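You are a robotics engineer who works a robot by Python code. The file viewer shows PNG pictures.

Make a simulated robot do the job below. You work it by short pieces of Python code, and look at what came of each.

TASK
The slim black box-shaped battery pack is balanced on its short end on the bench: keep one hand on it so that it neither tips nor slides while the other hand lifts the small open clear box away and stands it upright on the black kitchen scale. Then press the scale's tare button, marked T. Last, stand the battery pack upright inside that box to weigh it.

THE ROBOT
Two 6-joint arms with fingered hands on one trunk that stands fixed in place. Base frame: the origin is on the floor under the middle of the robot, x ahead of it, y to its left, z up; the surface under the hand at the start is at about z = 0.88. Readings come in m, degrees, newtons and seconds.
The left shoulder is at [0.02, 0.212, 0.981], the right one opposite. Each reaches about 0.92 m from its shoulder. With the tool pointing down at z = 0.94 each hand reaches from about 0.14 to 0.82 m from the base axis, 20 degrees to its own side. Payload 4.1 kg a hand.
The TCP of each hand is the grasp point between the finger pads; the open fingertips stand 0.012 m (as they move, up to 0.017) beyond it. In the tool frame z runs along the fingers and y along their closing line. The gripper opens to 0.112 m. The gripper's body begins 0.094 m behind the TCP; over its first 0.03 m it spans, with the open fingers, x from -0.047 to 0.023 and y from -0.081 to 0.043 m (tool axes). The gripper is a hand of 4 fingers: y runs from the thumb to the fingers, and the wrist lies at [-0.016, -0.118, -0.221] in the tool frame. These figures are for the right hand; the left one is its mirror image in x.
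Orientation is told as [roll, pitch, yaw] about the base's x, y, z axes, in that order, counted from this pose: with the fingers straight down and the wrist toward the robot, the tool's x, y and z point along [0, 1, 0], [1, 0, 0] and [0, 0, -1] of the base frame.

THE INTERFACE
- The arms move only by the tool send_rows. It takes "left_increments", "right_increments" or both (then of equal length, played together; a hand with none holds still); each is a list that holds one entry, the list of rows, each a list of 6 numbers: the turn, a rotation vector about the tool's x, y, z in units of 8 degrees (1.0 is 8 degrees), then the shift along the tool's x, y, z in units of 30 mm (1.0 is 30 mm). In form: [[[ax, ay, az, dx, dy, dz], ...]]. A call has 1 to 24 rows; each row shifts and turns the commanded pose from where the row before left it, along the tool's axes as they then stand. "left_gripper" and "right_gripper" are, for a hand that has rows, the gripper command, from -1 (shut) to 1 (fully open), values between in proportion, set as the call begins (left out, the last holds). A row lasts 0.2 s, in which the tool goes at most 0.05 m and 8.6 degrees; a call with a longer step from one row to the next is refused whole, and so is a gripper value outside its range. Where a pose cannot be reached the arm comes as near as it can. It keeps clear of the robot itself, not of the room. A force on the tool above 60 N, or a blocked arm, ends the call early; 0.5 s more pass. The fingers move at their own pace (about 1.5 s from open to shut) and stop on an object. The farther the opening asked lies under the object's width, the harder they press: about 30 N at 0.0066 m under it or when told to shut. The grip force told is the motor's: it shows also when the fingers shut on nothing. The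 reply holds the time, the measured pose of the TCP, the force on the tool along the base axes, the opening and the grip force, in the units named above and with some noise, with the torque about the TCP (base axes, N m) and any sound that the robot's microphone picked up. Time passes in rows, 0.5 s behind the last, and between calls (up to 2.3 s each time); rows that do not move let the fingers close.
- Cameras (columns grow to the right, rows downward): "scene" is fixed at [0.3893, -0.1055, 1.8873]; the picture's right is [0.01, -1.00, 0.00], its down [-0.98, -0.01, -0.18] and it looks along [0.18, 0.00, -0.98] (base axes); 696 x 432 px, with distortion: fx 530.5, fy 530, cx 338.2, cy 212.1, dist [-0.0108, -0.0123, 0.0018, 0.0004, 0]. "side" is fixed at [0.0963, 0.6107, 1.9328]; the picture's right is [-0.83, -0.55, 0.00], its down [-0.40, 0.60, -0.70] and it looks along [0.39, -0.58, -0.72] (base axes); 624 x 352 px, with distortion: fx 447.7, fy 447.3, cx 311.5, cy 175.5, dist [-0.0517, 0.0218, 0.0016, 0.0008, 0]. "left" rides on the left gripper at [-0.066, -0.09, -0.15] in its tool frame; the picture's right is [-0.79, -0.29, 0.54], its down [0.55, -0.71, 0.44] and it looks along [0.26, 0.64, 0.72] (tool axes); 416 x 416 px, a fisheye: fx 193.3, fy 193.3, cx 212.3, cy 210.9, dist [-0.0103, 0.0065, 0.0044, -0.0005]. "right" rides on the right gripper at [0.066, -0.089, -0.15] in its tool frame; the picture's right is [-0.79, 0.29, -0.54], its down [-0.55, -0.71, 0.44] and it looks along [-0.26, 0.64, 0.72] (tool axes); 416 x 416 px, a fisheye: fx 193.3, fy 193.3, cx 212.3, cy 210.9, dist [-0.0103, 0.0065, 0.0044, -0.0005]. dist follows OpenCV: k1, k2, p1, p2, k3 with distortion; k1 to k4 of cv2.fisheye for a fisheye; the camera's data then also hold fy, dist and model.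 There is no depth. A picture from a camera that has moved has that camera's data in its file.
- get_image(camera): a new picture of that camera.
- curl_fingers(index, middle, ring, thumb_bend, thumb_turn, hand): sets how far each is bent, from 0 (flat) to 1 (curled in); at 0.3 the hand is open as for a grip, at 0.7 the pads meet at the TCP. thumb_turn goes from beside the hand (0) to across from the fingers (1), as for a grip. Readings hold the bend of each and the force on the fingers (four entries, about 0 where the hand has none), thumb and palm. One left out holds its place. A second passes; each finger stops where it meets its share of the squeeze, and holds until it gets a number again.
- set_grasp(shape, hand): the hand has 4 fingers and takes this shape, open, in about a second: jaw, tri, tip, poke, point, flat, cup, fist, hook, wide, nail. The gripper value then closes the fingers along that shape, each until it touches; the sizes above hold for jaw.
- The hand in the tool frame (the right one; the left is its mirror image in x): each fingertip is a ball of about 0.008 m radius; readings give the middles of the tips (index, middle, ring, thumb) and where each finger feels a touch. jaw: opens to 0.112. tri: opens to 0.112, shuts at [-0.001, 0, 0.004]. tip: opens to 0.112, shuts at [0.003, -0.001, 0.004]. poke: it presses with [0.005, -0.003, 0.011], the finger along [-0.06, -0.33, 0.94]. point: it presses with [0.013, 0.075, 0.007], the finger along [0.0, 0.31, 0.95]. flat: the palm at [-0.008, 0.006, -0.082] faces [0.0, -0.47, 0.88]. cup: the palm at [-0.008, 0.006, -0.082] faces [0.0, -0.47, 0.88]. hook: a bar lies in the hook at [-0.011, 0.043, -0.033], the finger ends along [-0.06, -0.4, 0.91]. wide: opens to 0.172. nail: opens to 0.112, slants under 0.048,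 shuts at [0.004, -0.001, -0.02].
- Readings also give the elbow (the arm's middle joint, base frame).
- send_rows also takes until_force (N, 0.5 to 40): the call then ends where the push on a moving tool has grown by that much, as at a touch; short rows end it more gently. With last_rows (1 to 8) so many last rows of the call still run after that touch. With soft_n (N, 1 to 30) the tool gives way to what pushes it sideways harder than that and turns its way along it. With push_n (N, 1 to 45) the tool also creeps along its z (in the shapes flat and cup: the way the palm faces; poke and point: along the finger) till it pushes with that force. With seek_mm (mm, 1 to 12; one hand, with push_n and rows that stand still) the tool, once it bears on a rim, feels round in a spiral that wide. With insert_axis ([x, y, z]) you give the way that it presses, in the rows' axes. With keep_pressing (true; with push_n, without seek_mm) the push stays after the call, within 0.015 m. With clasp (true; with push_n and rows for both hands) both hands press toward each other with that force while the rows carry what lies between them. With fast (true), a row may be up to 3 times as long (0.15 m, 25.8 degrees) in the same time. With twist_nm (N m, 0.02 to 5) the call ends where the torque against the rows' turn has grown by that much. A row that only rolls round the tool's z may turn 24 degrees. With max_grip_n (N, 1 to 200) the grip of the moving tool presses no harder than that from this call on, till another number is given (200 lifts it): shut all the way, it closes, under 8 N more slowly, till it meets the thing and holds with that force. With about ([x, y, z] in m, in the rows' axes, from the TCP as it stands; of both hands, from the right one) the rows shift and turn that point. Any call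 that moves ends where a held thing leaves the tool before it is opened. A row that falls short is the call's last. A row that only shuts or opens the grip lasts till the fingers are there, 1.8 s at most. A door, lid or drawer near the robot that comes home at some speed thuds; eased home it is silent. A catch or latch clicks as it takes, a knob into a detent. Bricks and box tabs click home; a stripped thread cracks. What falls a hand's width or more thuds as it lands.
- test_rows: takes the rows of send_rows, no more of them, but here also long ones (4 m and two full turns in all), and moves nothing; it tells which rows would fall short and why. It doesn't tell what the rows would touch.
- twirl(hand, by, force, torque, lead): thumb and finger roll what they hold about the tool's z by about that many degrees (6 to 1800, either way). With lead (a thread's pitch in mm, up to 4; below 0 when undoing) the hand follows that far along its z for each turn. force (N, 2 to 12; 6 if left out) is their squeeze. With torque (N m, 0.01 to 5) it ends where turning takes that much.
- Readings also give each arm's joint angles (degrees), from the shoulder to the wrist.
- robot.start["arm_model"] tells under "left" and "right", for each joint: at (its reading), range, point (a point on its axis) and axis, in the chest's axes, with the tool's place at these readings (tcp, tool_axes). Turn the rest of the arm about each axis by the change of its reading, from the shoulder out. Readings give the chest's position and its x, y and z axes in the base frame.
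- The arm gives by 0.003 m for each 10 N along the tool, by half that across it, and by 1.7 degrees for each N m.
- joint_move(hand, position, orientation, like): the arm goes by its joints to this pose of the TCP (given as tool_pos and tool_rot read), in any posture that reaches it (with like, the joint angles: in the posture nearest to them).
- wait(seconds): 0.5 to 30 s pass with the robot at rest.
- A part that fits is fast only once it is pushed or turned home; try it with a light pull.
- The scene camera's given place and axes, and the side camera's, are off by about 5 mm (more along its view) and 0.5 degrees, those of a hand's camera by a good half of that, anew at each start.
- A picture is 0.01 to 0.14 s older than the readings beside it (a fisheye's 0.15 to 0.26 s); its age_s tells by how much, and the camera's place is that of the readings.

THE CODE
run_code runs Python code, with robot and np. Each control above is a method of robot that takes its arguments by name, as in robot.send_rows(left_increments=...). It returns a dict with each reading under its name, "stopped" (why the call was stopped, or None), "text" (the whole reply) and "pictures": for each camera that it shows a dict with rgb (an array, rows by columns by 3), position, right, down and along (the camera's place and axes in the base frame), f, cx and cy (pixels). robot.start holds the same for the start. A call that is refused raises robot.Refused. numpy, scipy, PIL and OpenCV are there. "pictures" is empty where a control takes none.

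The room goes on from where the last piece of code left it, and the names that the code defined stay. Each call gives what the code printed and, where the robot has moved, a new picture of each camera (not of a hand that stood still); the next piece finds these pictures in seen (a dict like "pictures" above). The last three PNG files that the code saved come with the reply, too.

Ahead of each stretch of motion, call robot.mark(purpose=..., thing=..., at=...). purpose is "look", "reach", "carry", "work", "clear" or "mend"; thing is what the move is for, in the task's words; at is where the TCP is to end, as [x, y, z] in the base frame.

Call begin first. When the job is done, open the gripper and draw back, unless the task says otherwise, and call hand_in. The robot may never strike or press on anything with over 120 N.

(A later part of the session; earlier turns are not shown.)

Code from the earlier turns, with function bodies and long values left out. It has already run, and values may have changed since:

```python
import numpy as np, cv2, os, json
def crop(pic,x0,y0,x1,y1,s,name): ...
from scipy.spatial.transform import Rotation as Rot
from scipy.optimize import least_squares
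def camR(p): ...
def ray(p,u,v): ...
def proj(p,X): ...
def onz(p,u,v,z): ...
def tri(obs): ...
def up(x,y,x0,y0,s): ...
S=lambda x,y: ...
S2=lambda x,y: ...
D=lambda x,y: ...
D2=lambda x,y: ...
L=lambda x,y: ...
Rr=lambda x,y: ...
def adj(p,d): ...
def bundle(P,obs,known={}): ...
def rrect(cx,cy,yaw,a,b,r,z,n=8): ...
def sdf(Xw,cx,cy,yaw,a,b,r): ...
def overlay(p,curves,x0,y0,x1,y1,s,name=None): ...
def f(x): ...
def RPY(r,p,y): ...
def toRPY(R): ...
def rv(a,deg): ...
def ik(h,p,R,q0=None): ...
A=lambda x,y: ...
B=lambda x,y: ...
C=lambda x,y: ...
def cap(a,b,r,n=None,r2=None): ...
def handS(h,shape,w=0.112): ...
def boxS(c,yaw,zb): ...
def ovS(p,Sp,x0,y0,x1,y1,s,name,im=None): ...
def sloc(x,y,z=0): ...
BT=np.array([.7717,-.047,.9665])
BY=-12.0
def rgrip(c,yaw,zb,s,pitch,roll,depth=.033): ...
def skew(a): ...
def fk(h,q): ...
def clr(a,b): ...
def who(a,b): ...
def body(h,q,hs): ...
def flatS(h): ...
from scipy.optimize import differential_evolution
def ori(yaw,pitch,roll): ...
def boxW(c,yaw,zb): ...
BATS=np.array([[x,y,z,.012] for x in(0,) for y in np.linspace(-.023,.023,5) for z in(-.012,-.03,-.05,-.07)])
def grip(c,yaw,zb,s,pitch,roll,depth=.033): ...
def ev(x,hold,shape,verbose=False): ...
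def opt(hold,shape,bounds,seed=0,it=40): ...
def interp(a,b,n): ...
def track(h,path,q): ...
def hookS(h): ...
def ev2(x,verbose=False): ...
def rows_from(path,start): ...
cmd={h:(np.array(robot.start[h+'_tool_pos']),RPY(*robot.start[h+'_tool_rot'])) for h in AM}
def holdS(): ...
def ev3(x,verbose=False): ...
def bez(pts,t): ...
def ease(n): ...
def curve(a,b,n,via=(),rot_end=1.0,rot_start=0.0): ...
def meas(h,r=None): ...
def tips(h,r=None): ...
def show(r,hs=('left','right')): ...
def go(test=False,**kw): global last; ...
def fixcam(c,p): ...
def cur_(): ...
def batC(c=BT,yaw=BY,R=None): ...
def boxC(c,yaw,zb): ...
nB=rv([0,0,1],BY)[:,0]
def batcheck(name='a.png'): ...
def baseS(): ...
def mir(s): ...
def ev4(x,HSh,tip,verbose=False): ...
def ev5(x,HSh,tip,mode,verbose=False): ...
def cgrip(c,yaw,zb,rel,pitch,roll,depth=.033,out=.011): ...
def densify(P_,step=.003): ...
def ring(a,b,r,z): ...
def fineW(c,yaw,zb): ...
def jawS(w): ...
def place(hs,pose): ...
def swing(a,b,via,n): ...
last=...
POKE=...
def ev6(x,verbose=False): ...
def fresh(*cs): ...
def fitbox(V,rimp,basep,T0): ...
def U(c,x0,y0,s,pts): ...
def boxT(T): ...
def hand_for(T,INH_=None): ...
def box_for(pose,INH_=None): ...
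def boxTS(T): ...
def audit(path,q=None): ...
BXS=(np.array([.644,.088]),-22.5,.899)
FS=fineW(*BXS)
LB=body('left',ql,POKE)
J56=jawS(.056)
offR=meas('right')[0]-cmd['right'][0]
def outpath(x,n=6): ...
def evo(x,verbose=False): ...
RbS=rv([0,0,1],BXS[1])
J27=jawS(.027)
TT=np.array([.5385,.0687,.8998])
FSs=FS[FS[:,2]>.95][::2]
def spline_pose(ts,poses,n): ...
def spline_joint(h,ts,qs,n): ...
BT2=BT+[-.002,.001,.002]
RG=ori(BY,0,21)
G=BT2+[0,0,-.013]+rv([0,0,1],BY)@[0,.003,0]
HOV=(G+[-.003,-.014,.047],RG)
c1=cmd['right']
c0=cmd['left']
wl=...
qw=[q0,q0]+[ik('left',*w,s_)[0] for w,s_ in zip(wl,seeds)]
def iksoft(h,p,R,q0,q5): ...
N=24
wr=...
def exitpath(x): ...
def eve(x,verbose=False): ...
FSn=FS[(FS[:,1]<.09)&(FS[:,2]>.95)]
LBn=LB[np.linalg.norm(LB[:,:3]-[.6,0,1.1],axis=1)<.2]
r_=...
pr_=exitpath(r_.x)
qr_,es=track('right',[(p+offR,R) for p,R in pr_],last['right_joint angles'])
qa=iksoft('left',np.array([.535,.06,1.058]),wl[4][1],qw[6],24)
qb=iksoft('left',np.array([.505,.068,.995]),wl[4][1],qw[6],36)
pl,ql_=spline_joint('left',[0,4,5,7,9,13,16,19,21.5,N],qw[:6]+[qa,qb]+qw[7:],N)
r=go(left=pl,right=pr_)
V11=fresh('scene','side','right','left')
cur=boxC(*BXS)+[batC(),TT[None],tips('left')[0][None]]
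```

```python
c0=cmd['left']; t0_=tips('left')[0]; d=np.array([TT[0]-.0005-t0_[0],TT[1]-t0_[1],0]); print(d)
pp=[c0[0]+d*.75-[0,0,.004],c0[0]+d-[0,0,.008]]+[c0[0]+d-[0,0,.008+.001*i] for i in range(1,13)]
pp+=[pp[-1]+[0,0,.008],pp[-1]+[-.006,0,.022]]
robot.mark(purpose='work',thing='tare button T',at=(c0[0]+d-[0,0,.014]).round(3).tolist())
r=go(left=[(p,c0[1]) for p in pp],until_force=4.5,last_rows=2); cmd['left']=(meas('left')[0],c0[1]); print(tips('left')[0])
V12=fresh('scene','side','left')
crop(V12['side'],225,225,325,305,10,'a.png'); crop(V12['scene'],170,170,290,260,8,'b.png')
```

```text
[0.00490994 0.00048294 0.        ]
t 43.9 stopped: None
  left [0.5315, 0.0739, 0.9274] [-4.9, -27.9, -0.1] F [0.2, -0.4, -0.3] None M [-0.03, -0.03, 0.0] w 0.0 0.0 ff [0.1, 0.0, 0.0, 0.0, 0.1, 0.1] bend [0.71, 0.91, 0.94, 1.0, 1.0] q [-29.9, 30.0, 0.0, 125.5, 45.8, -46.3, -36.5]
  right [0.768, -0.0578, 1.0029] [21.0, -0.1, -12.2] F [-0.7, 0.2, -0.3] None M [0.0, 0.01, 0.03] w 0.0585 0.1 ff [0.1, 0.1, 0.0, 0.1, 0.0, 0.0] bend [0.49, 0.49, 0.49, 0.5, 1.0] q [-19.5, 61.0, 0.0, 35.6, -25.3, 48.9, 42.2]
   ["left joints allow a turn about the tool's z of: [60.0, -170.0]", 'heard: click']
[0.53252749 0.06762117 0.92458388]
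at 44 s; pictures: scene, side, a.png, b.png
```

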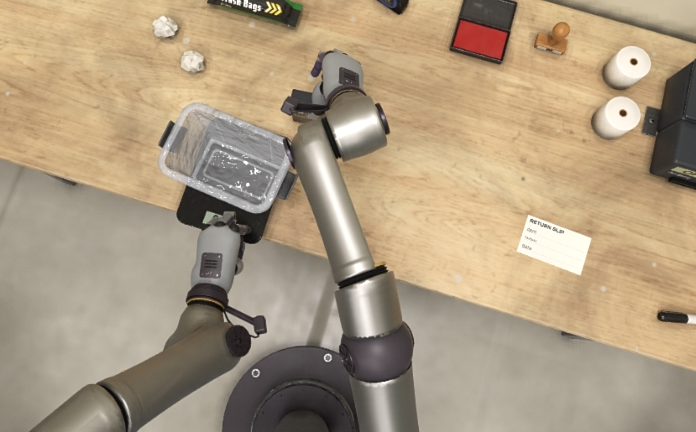

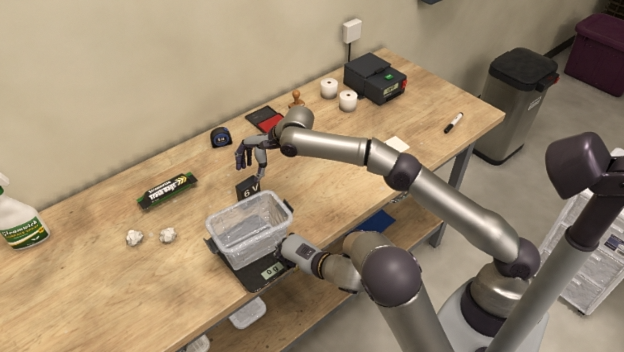

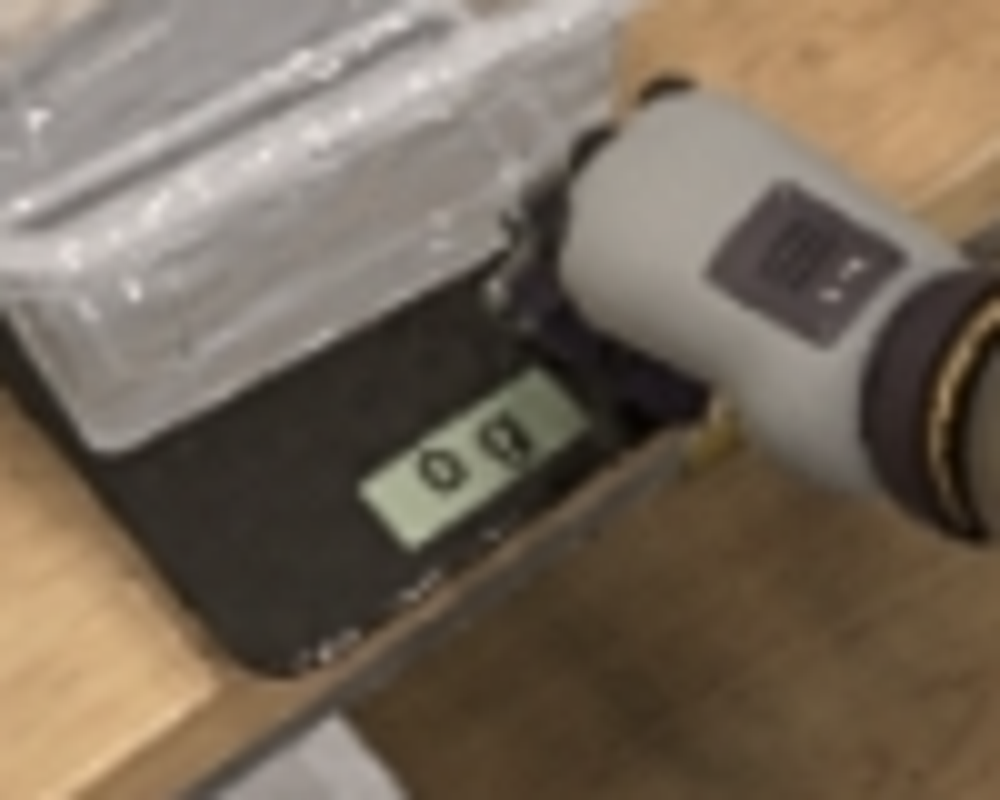

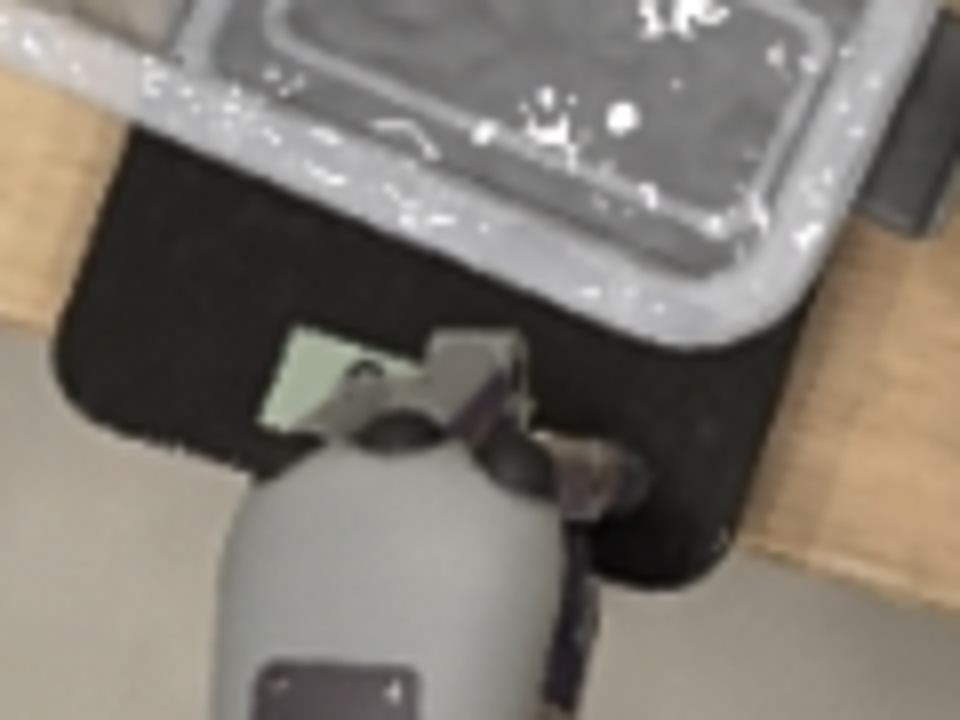

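```python
pR=V11['right']
FL=onz(pR,*up(556,499,60,140,5),.9685); NL=onz(pR,*up(503,597,60,140,5),.9685); FRm=onz(pR,*up(800,593,60,140,5),.9685); NRm=onz(pR,*up(680,668,60,140,5),.9685)
Rq=rv([0,0,1],BY); print([ (Rq.T@(p-BT)).round(4) for p in(FL,NL,FRm,NRm)])
qL=last['left_joint angles']; c0=cmd['left']
PK=(np.array([.47,.30,1.0]),ori(10,28,-5)); plk=curve(c0,PK,9,via=[c0[0]+[-.07,.0,.05]]); qs,es=track('left',plk,qL); print(qs.round()[[2,5,8]],es.max(),[float(clr(body('left',q,POKE),FSs).round(3)) for q in qs])
LBK=body('left',qs[-1],POKE)
def batS(pose,rel):
    t,R=pose[0]+pose[1]@rel[0],pose[1]@rel[1]
    pts=np.array([[x,y,z] for x in(-.0135,.0135) for y in np.linspace(-.0337,.0337,8) for z in np.linspace(-.085,0,9)]); return np.c_[pts@R.T+t,np.full(len(pts),.001)]
BREL=(RG.T@(BT2-G),RG.T@Rq)
PSI=BXS[1]-42; PLC=(np.r_[BXS[0],.974]+RbS@[.008,0,0],ori(PSI,0,21))
def lean(pose,deg):  # lean the hand toward the right shoulder about the TCP
    d=np.array([.62,.30,0]); ax=np.cross([0,0,1],d); return pose[0],rv(ax,-deg)@pose[1]
def carry(G_,PLC_,n=20):
    w=[(G_,RG),(G_+[0,0,.012],RG),lean((G_+[-.008,.002,.07],ori(-15,0,21)),3),lean((np.array([.735,-.02,1.10]),ori(-26,0,21)),7),lean((np.array([.685,.04,1.12]),ori(-48,0,21)),8),lean((PLC_[0]+[-.006,-.006,.125],ori(PSI+2,0,21)),7),lean((PLC_[0]+[-.001,0,.08],PLC_[1]),2),(PLC_[0]+[0,0,.05],PLC_[1])]
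    return spline_pose([0,1.5,4,7,11,15,18,n],w,n)
pc=carry(G,PLC); qs,es=track('right',pc,last['right_joint angles'])
for p,q,e in zip(pc,qs,es):
    B_=batS(p,BREL); Rb_=body('right',q,J27); print(p[0].round(3),q.round(),round(e,4),'bat-box %.3f hand-box %.3f arms %.3f'%(clr(B_,FSs),clr(Rb_,FSs),clr(Rb_,LBK)))
rw=np.array(rows_from(pc,(G,RG))); print(np.linalg.norm(rw[:,3:],axis=1).max()*.03,np.linalg.norm(rw[:,:3],axis=1).max()*8)
```

```text
[array([0.0103, 0.0344, 0.002 ]), array([-0.0174,  0.0353,  0.002 ]), array([ 0.0105, -0.0258,  0.002 ]), array([-0.0172, -0.006 ,  0.002 ])]
[[-32.  23.   0. 130.  53. -47. -40.]
 [-22.   8.   0. 135.  53. -40. -48.]
 [ -4.  -0.   0. 133.  42. -26. -48.]] 1.638040590435094e-05 [0.029, 0.037, 0.05, 0.07, 0.093, 0.116, 0.136, 0.152, 0.164]
[ 0.77  -0.043  0.962] [-19.  61.   0.  45. -29.  41.  48.] 0.0 bat-box 0.083 hand-box 0.045 arms 0.306
[ 0.77  -0.043  0.975] [-20.  61.   0.  42. -28.  43.  47.] 0.0 bat-box 0.079 hand-box 0.045 arms 0.304
[ 0.767 -0.042  0.999] [-21.  59.   0.  44. -30.  43.  49.] 0.0 bat-box 0.074 hand-box 0.048 arms 0.308
[ 0.762 -0.041  1.026] [-22.  56.   0.  46. -32.  43.  53.] 0.0 bat-box 0.071 hand-box 0.051 arms 0.310
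[ 0.755 -0.037  1.054] [-23.  53.   0.  48. -36.  43.  59.] 0.0 bat-box 0.066 hand-box 0.058 arms 0.310
[ 0.746 -0.029  1.082] [-26.  51.   0.  52. -41.  44.  68.] 0.0 bat-box 0.058 hand-box 0.071 arms 0.310
[ 0.735 -0.02   1.1  ] [-28.  49.   0.  55. -47.  46.  78.] 0.0 bat-box 0.047 hand-box 0.079 arms 0.300
[ 0.723 -0.008  1.108] [-30.  48.   0.  58. -53.  48.  89.] 0.0 bat-box 0.032 hand-box 0.082 arms 0.282
[0.71  0.009 1.114] [-33.  48.   0.  59. -57.  53.  98.] 0.0 bat-box 0.022 hand-box 0.086 arms 0.258
[0.697 0.026 1.118] [-37.  49.   0.  58. -59.  59. 106.] 0.0 bat-box 0.024 hand-box 0.083 arms 0.234
[0.685 0.04  1.12 ] [-39.  51.   0.  56. -60.  65. 111.] 0.0 bat-box 0.026 hand-box 0.081 arms 0.214
[0.673 0.052 1.118] [-41.  53.   0.  54. -60.  70. 116.] 0.0 bat-box 0.028 hand-box 0.080 arms 0.195
[0.66  0.064 1.113] [-43.  55.   0.  52. -60.  74. 120.] 0.0 bat-box 0.027 hand-box 0.080 arms 0.174
[0.65  0.073 1.107] [-45.  56.   0.  51. -59.  78. 123.] 0.0 bat-box 0.024 hand-box 0.080 arms 0.157
[0.645 0.079 1.099] [-45.  58.   0.  49. -59.  80. 125.] 0.0 bat-box 0.021 hand-box 0.076 arms 0.147
[0.647 0.082 1.087] [-45.  60.   0.  46. -58.  82. 124.] 0.0 bat-box 0.016 hand-box 0.066 arms 0.142
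[0.649 0.084 1.071] [-45.  64.   0.  41. -57.  84. 122.] 0.0 bat-box 0.014 hand-box 0.053 arms 0.133
[0.65  0.085 1.054] [-44.  66.   0.  39. -57.  85. 121.] 0.0 bat-box 0.013 hand-box 0.038 arms 0.124
[0.651 0.085 1.039] [-44.  67.   0.  40. -56.  85. 121.] 0.0 bat-box 0.012 hand-box 0.026 arms 0.115
[0.651 0.085 1.024] [-44.  67.   0.  42. -56.  84. 123.] 0.0 bat-box 0.010 hand-box 0.019 arms 0.107
0.031237830305404907 5.932633528304735
at 44 s; pictures: none, as the robot has not moved
```

```python
BT2=BT+Rq@[-.003,.001,.002]; G=BT2+[0,0,-.013]+Rq@[0,.008,0]; BREL=(RG.T@(BT2-G),RG.T@Rq)
offR=meas('right')[0]-cmd['right'][0]; print(offR,G)
pg=curve(cmd['right'],(G-offR,RG),6,via=[G-offR+[0,-.005,.025]]); pg+=[pg[-1]]*3
print([float(clr(place(J56,(p+offR,R)),batS((G,RG),BREL)).round(3)) for p,R in pg[:6]])
robot.mark(purpose='reach',thing='battery pack (right hand); left hand clears the scale',at=G.round(3).tolist())
r=go(left=plk,right=pg)
print((tips('right')-BT2)@Rq)
V13=fresh('right','side')
overlay(V13['right'],[batC(BT2)]+[t[None] for t in tips('right')],140,170,280,330,7,'a.png');
```

```text
[ 0.00067626 -0.00073444  0.0004    ] [ 0.77063676 -0.03757294  0.9555    ]
[0.023, 0.018, 0.014, 0.013, 0.013, 0.013]
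t 46.2 stopped: None
  left [0.4694, 0.3009, 1.0001] [-5.1, -28.1, 9.9] F [-0.3, 0.1, -0.1] None M [-0.02, -0.03, -0.01] w 0.0 0.1 ff [0.0, 0.1, 0.0, 0.1, 0.1, 0.0] bend [0.71, 0.91, 0.94, 1.0, 1.0] q [-4.2, -0.4, 0.0, 133.2, 40.6, -26.3, -47.4]
  right [0.7717, -0.0379, 0.9547] [21.0, -0.1, -12.2] F [0.9, -1.1, -0.2] None M [0.01, -0.01, 0.04] w 0.0585 0.0 ff [0.0, 0.0, 0.0, 0.0, 0.0, 0.0] bend [0.49, 0.49, 0.49, 0.5, 1.0] q [-19.4, 62.0, 0.0, 44.6, -30.0, 40.0, 48.7]
   ["left joints allow a turn about the tool's z of: [20.0, -170.0]", "right joints allow a turn about the tool's z of: [10.0, -40.0]"]
[[ 0.03664219  0.01727526 -0.01448376]
 [ 0.0384914  -0.00086445 -0.02165532]
 [ 0.03932251 -0.02204195 -0.02453325]
 [-0.03608417  0.00884769 -0.01655062]]
at 46 s; pictures: scene, right, left, side, a.png
```

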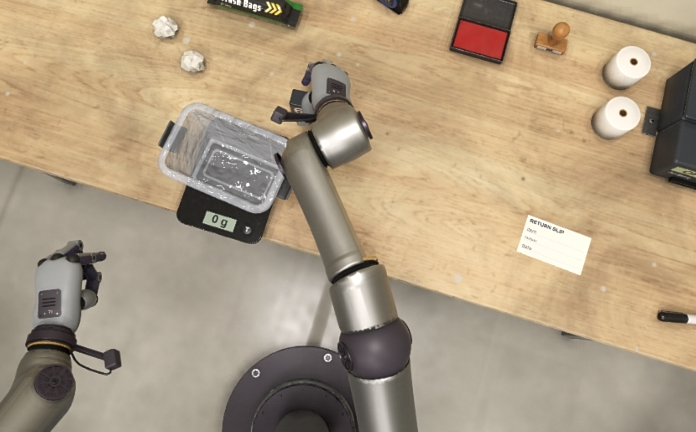

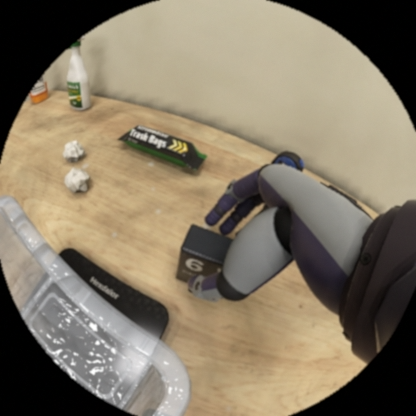

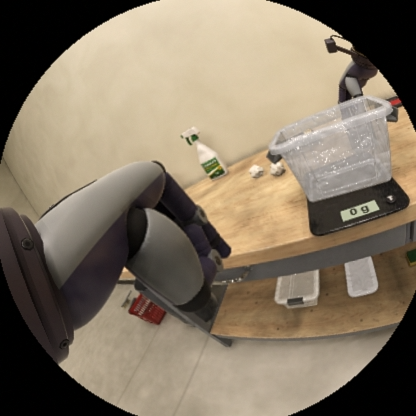

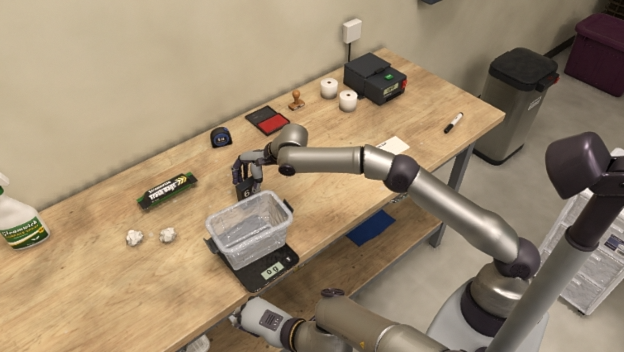

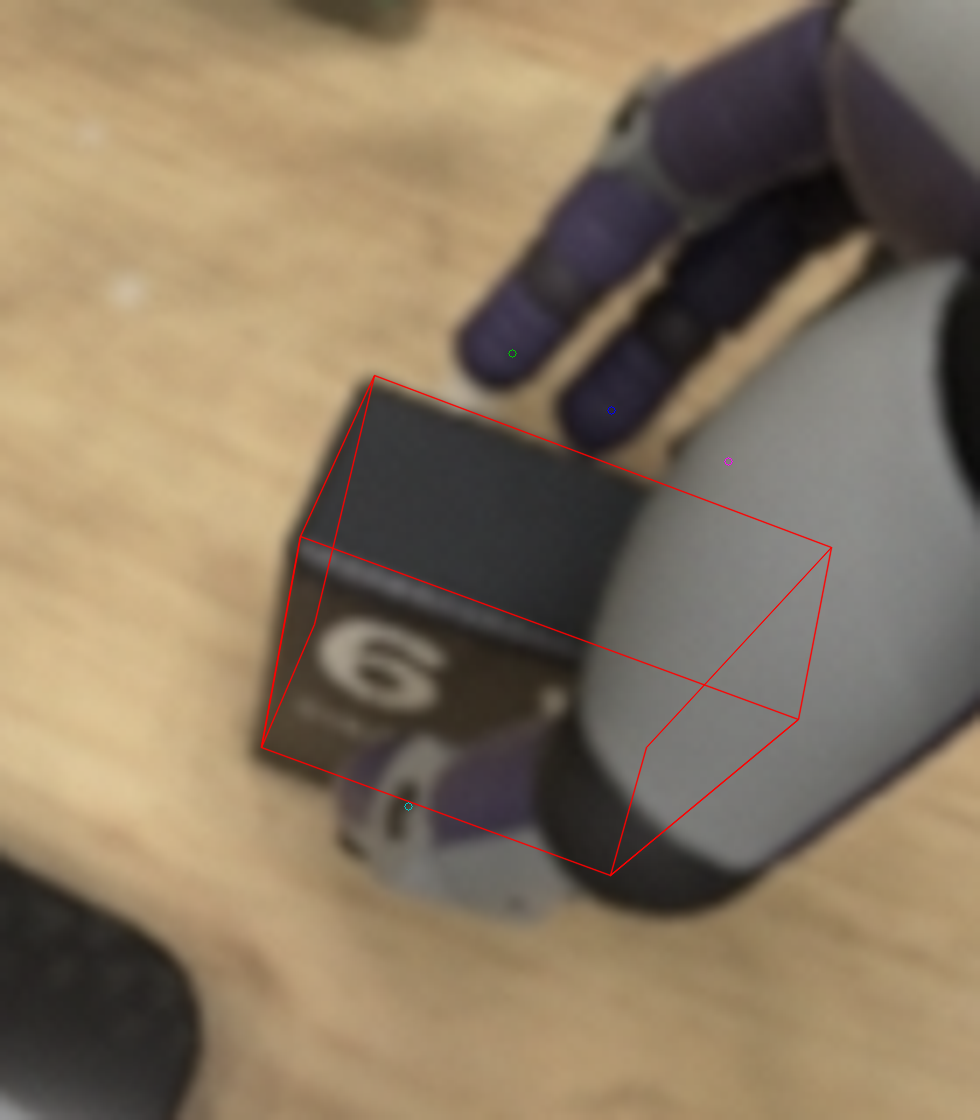

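```python
c1=cmd['right']; c2=(c1[0]-.0015*nB,c1[1])
robot.mark(purpose='reach',thing='battery pack',at=G.round(3).tolist())
r=go(right=[c2]*8,right_gripper=-1,max_grip_n=26)
print((tips('right')-BT2)@Rq)
V14=fresh('right','side')
overlay(V14['right'],[batC(BT2)]+[t[None] for t in tips('right')],140,170,280,330,7,'a.png');
```

```text
t 48.2 stopped: None
  left [0.4696, 0.3006, 1.0001] [-5.0, -28.2, 9.9] F [0.1, -0.2, -0.3] [0.06, -0.04, 0.02] M [-0.03, 0.02, -0.02] w 0.0 0.1 ff [0.0, 0.1, 0.0, 0.1, 0.0, 0.1] bend [0.71, 0.91, 0.94, 1.0, 1.0] q [-4.3, -0.3, 0.0, 133.2, 40.9, -26.5, -47.6]
  right [0.7698, -0.0371, 0.9545] [21.0, -0.1, -12.2] F [-0.1, -0.2, -0.3] [0.08, -0.03, 0.15] M [0.02, -0.04, -0.02] w 0.026 25.9 ff [13.6, 7.4, 3.7, 0.1, 24.7, 0.0] bend [0.62, 0.62, 0.63, 0.59, 1.0] q [-19.5, 61.5, 0.0, 45.9, -30.6, 39.3, 49.5]
   ["right joints allow a turn about the tool's z of: [10.0, -40.0]", 'right_touch: [[0.0078, 0.0149, 0.0042], [-0.0112, 0.0142, 0.0042], [-0.0307, 0.0133, 0.0], [0.0009, -0.0177, 0.0025]]']
[[ 0.01981557  0.01723347 -0.01457286]
 [ 0.01806443 -0.00069942 -0.02114057]
 [ 0.01750446 -0.01930893 -0.02400109]
 [-0.02460585  0.01013578 -0.0166846 ]]
at 48 s; pictures: scene, right, side, a.png
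```

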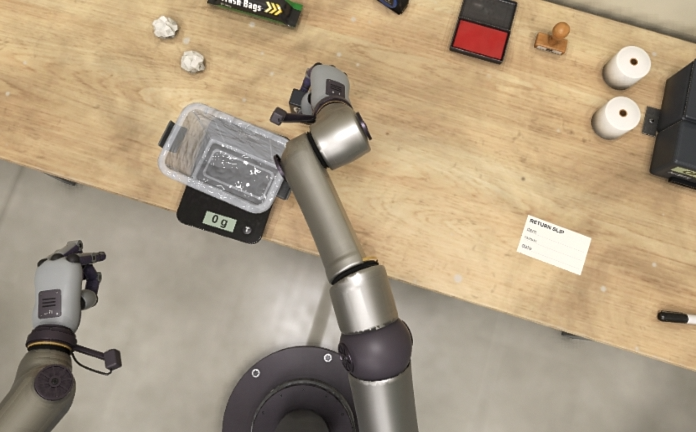

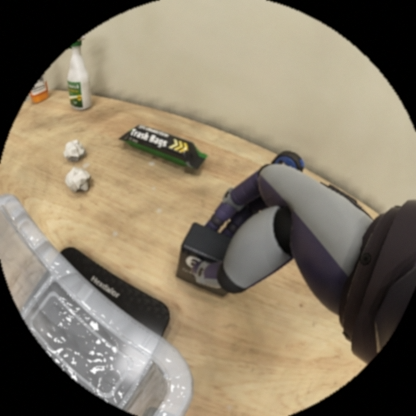

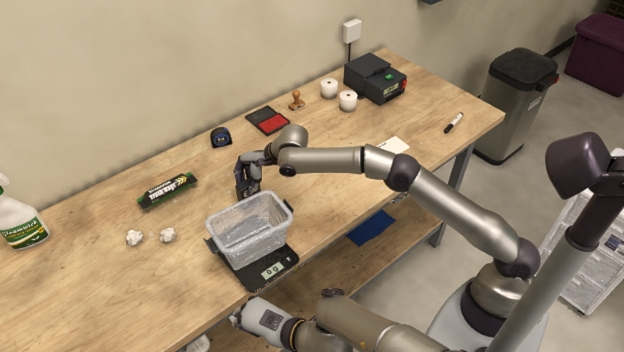

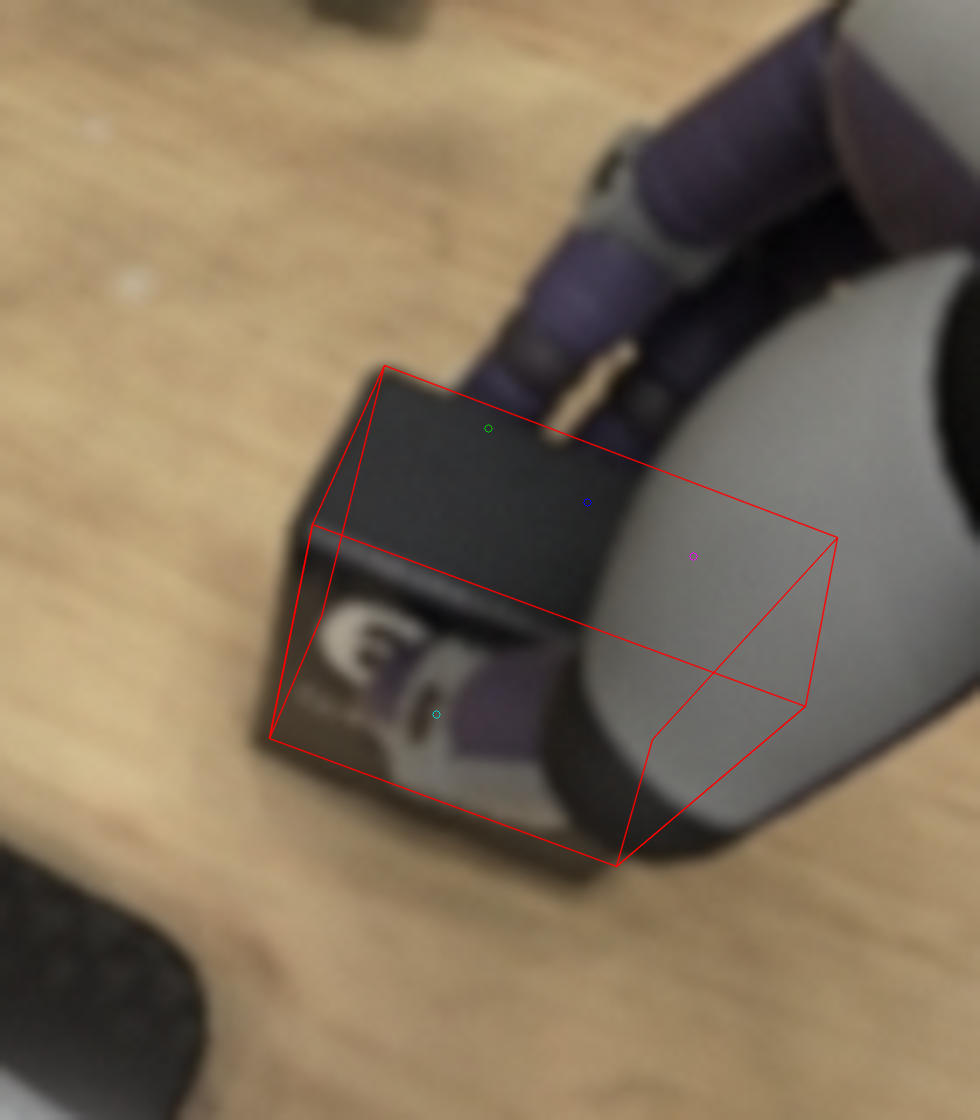

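```python
pm,Rm=meas('right'); offR=pm-cmd['right'][0]; BT3=BT2+Rq@[-.003,0,0]; BREL=(RG.T@(BT3-pm),RG.T@Rq)
PLC=(np.r_[BXS[0],.974]+RbS@[.009,0,0],ori(PSI,0,21))
print('battery centre in box',RbS.T@(PLC[0]+PLC[1]@BREL[0]-np.r_[BXS[0],BXS[2]]))
full=carry(pm,PLC); pc=full[:15]
pc[-1]=lean((PLC[0]+[-.005,-.005,.122],ori(PSI+1,0,21)),6.5)
pc=[(p-offR,R) for p,R in pc]; pc+=[pc[-1]]*2
go(test=True,right=pc)
robot.mark(purpose='carry',thing='battery pack',at=PLC[0].round(3).tolist())
r=go(right=pc)
V15=fresh('right','side','left','scene'); pm,Rm=meas('right'); bc=batC(pm+Rm@BREL[0],R=Rm@BREL[1])
cur=boxC(*BXS)+[bc]
overlay(V15['right'],cur,90,130,330,390,4,'a.png'); overlay(V15['left'],cur,250,20,416,240,5,'b.png'); overlay(V15['side'],cur,185,130,335,300,6,'c.png');
```

```text
battery centre in box [ 0.00190571 -0.00476572  0.089     ]
every row is in reach
right fingertips at the last pose, as now bent (base frame): [[0.665, 0.065, 1.096], [0.649, 0.058, 1.087], [0.632, 0.051, 1.082], [0.64, 0.1, 1.094]]
t 51.7 stopped: None
  left [0.4696, 0.3006, 1.0001] [-5.0, -28.2, 9.9] F [-0.1, 0.0, 0.3] [-0.24, -0.03, -0.08] M [-0.01, 0.05, -0.02] w 0.0 0.0 ff [0.2, 0.0, 0.0, 0.0, 0.1, 0.1] bend [0.71, 0.91, 0.94, 1.0, 1.0] q [-4.3, -0.3, 0.0, 133.2, 40.9, -26.5, -47.7]
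  right [0.6482, 0.0786, 1.0958] [27.8, 0.0, -63.7] F [0.3, -0.2, -1.0] [-0.03, 0.41, -1.07] M [0.0, 0.04, 0.03] w 0.0236 26.1 ff [13.2, 8.2, 3.8, 0.1, 25.2, 0.0] bend [0.62, 0.62, 0.63, 0.59, 1.0] q [-45.3, 59.7, 0.0, 45.8, -58.6, 81.6, 124.3]
   ["right joints allow a turn about the tool's z of: [0.0, -160.0]", 'right_touch: [[0.0078, 0.0149, 0.0031], [-0.0116, 0.0137, 0.004], [-0.0295, 0.0142, 0.0005], [0.0008, -0.0178, 0.0033]]']
at 52 s; pictures: scene, right, side, a.png, b.png, c.png
```

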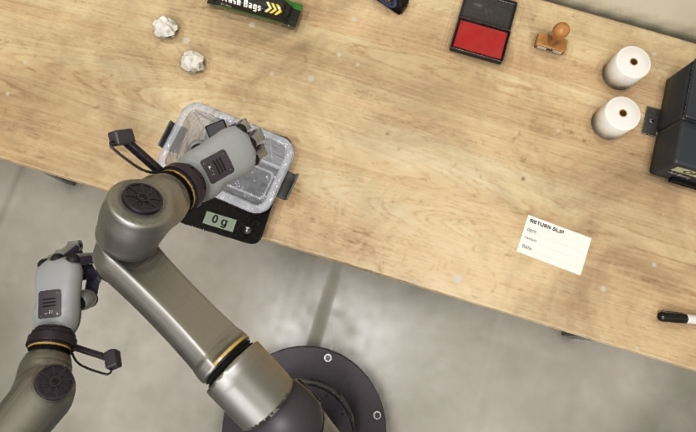

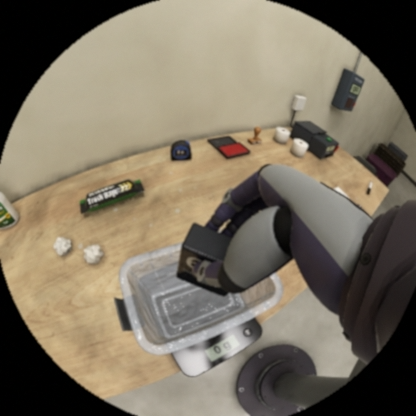

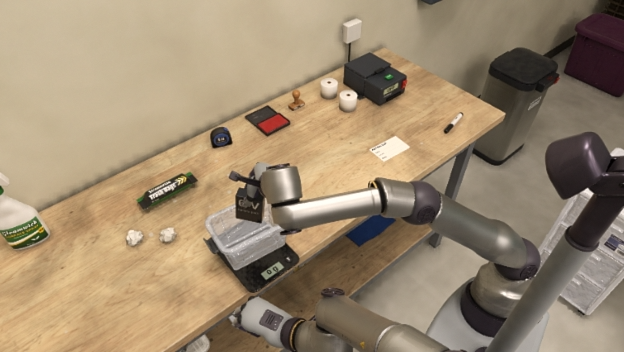

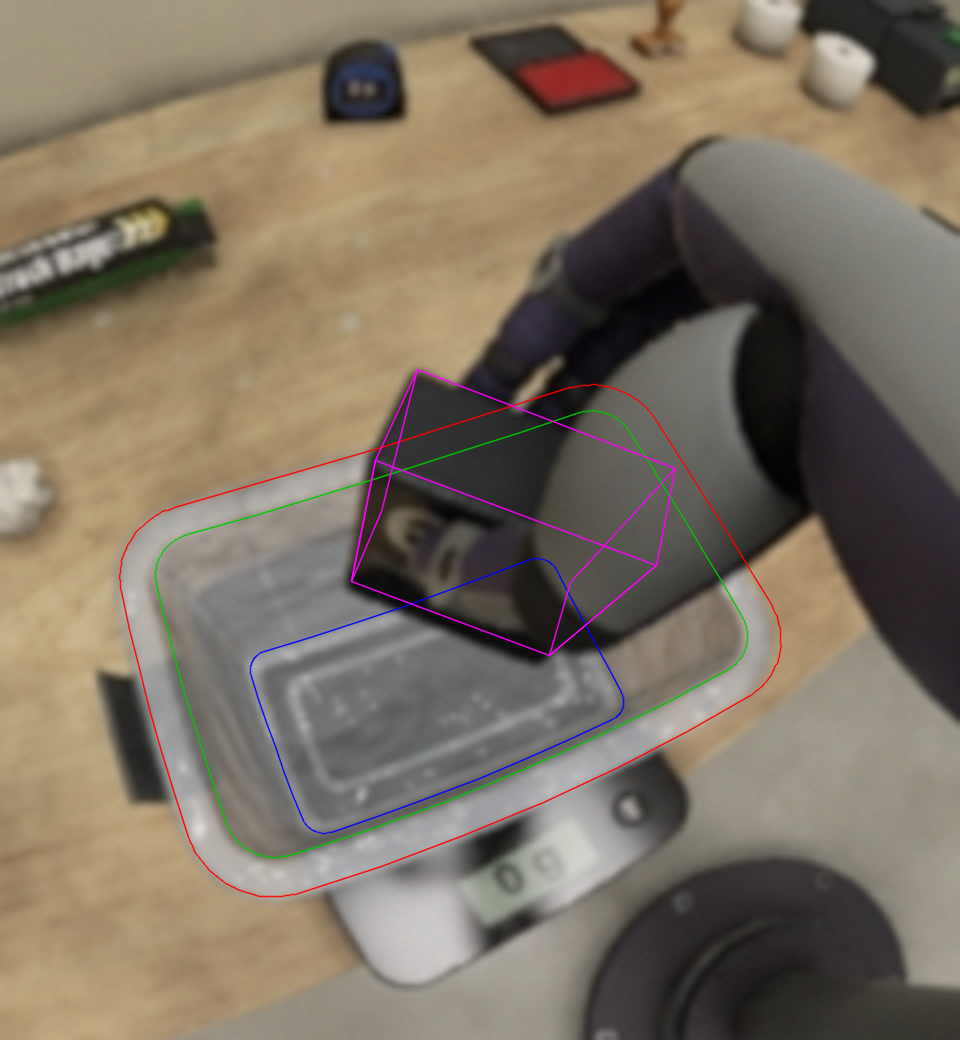

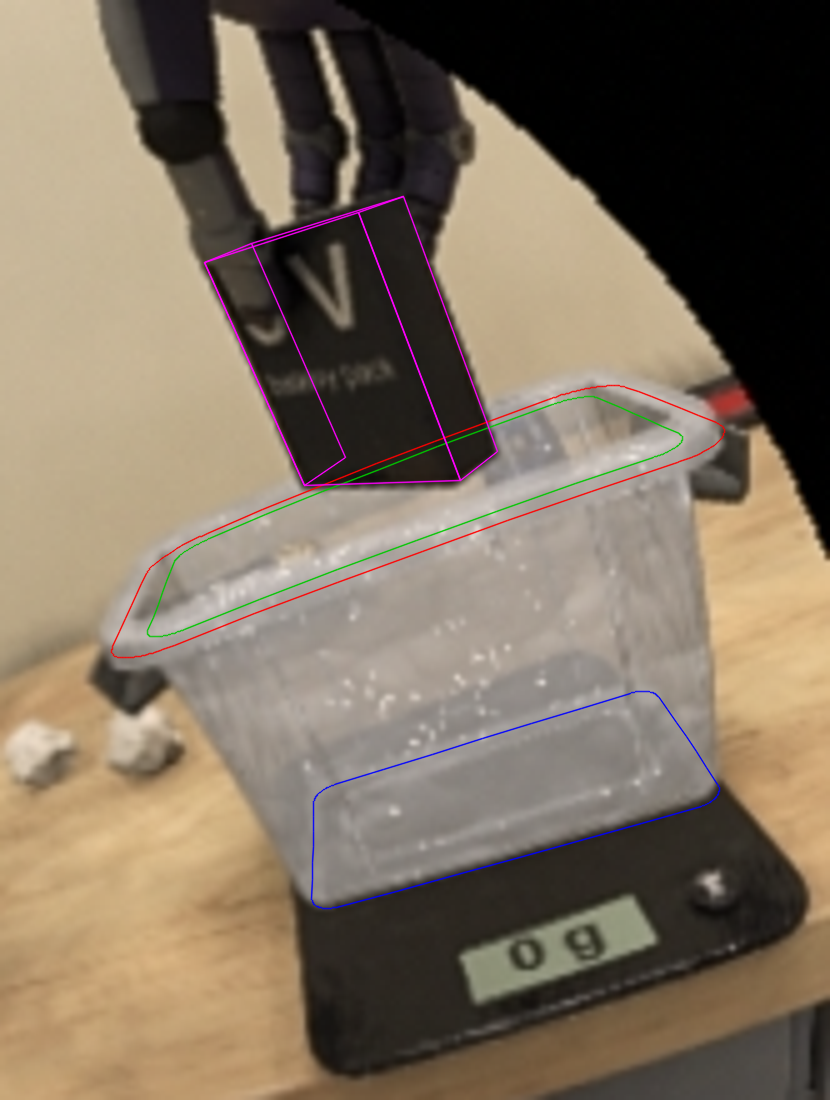

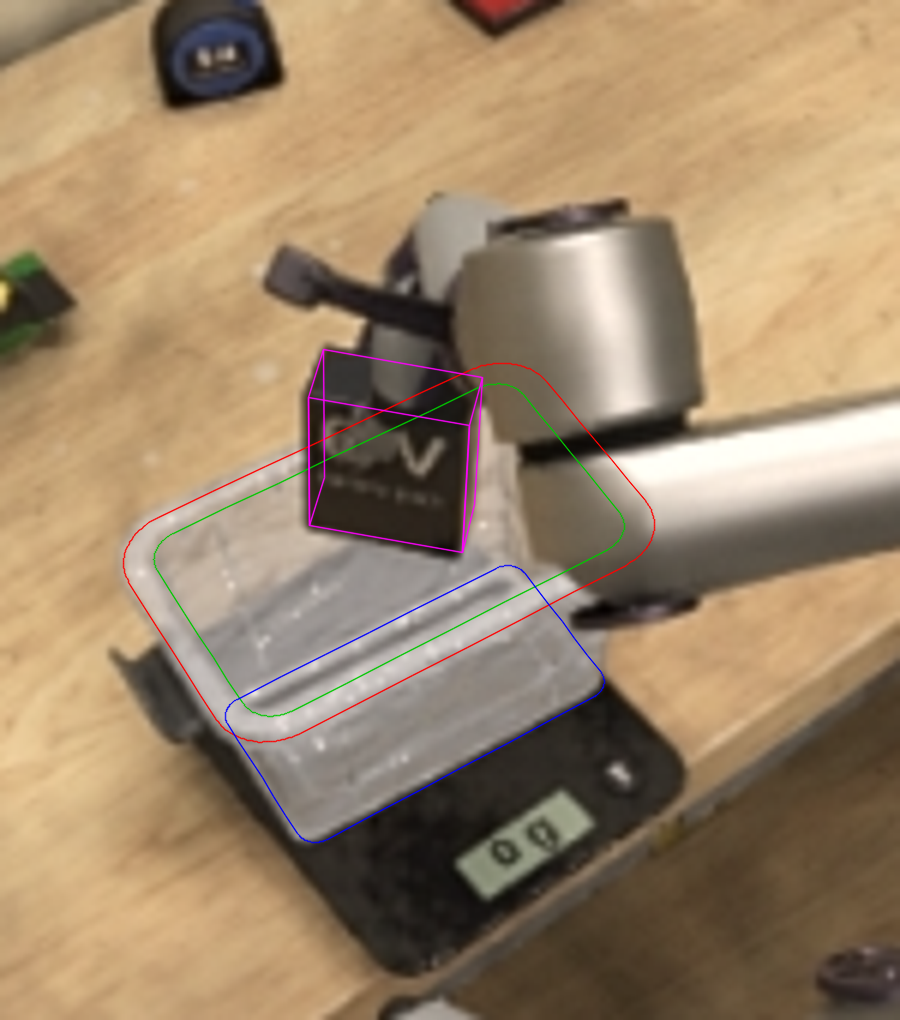

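```python
pm,Rm=meas('right'); offR=pm-cmd['right'][0]; print(offR)
w=[(cmd['right'][0]+offR,cmd['right'][1]),lean((PLC[0]+[-.002,-.001,.08],PLC[1]),2),(PLC[0]+[0,0,.045],PLC[1]),(PLC[0]+[0,0,.013],PLC[1])]
pd=spline_pose([0,3,5,8],w,8); qs,es=track('right',pd,last['right_joint angles'])
print([(float(clr(batS(p,BREL),FSs).round(3)),float(clr(place(J27,p),FSs).round(3)),int(q[3])) for p,q in zip(pd,qs)],es.max())
r=go(right=[(p-offR,R) for p,R in pd])
pm,Rm=meas('right'); print('TCP in box',RbS.T@(pm-np.r_[BXS[0],BXS[2]]),'battery tilt',np.degrees(np.arccos((Rm@BREL[1])[2,2])))
V16=fresh('right','side','left'); cur=boxC(*BXS)+[batC(pm+Rm@BREL[0],R=Rm@BREL[1])]
overlay(V16['right'],cur,60,130,350,400,4,'a.png'); overlay(V16['left'],cur,250,20,416,240,5,'b.png'); overlay(V16['side'],cur,185,160,335,300,6,'c.png');
```

```text
[ 0.00219181 -0.00152922 -0.0008    ]
[(0.019, 0.062, 41), (0.018, 0.051, 39), (0.017, 0.038, 39), (0.016, 0.024, 40), (0.015, 0.017, 43), (0.015, 0.016, 47), (0.015, 0.015, 50), (0.015, 0.014, 52)] 8.331960667694258e-06
t 53.8 stopped: None
  left [0.4696, 0.3006, 1.0001] [-5.0, -28.2, 9.9] F [-0.4, -0.5, -1.0] None M [0.01, 0.0, -0.01] w 0.0 0.1 ff [0.1, 0.0, 0.0, 0.1, 0.0, 0.0] bend [0.71, 0.91, 0.94, 1.0, 1.0] q [-4.3, -0.3, 0.0, 133.2, 40.9, -26.5, -47.6]
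  right [0.6517, 0.0841, 0.9876] [21.1, 0.2, -64.6] F [-0.4, -1.2, -1.6] None M [0.0, -0.03, -0.04] w 0.0236 26.1 ff [13.2, 8.3, 3.8, 0.1, 25.2, 0.0] bend [0.62, 0.62, 0.63, 0.59, 1.0] q [-42.7, 65.2, 0.0, 52.5, -57.8, 78.1, 129.6]
   ["right joints allow a turn about the tool's z of: [0.0, -90.0]", 'right_touch: [[0.0076, 0.015, 0.0038], [-0.0109, 0.0137, 0.0035], [-0.0305, 0.0128, 0.0001], [-0.0002, -0.0175, 0.0031]]']
TCP in box [ 0.00860634 -0.00065647  0.0886    ] battery tilt 0.22360670693415818
at 54 s; pictures: scene, right, side, a.png, b.png, c.png
```

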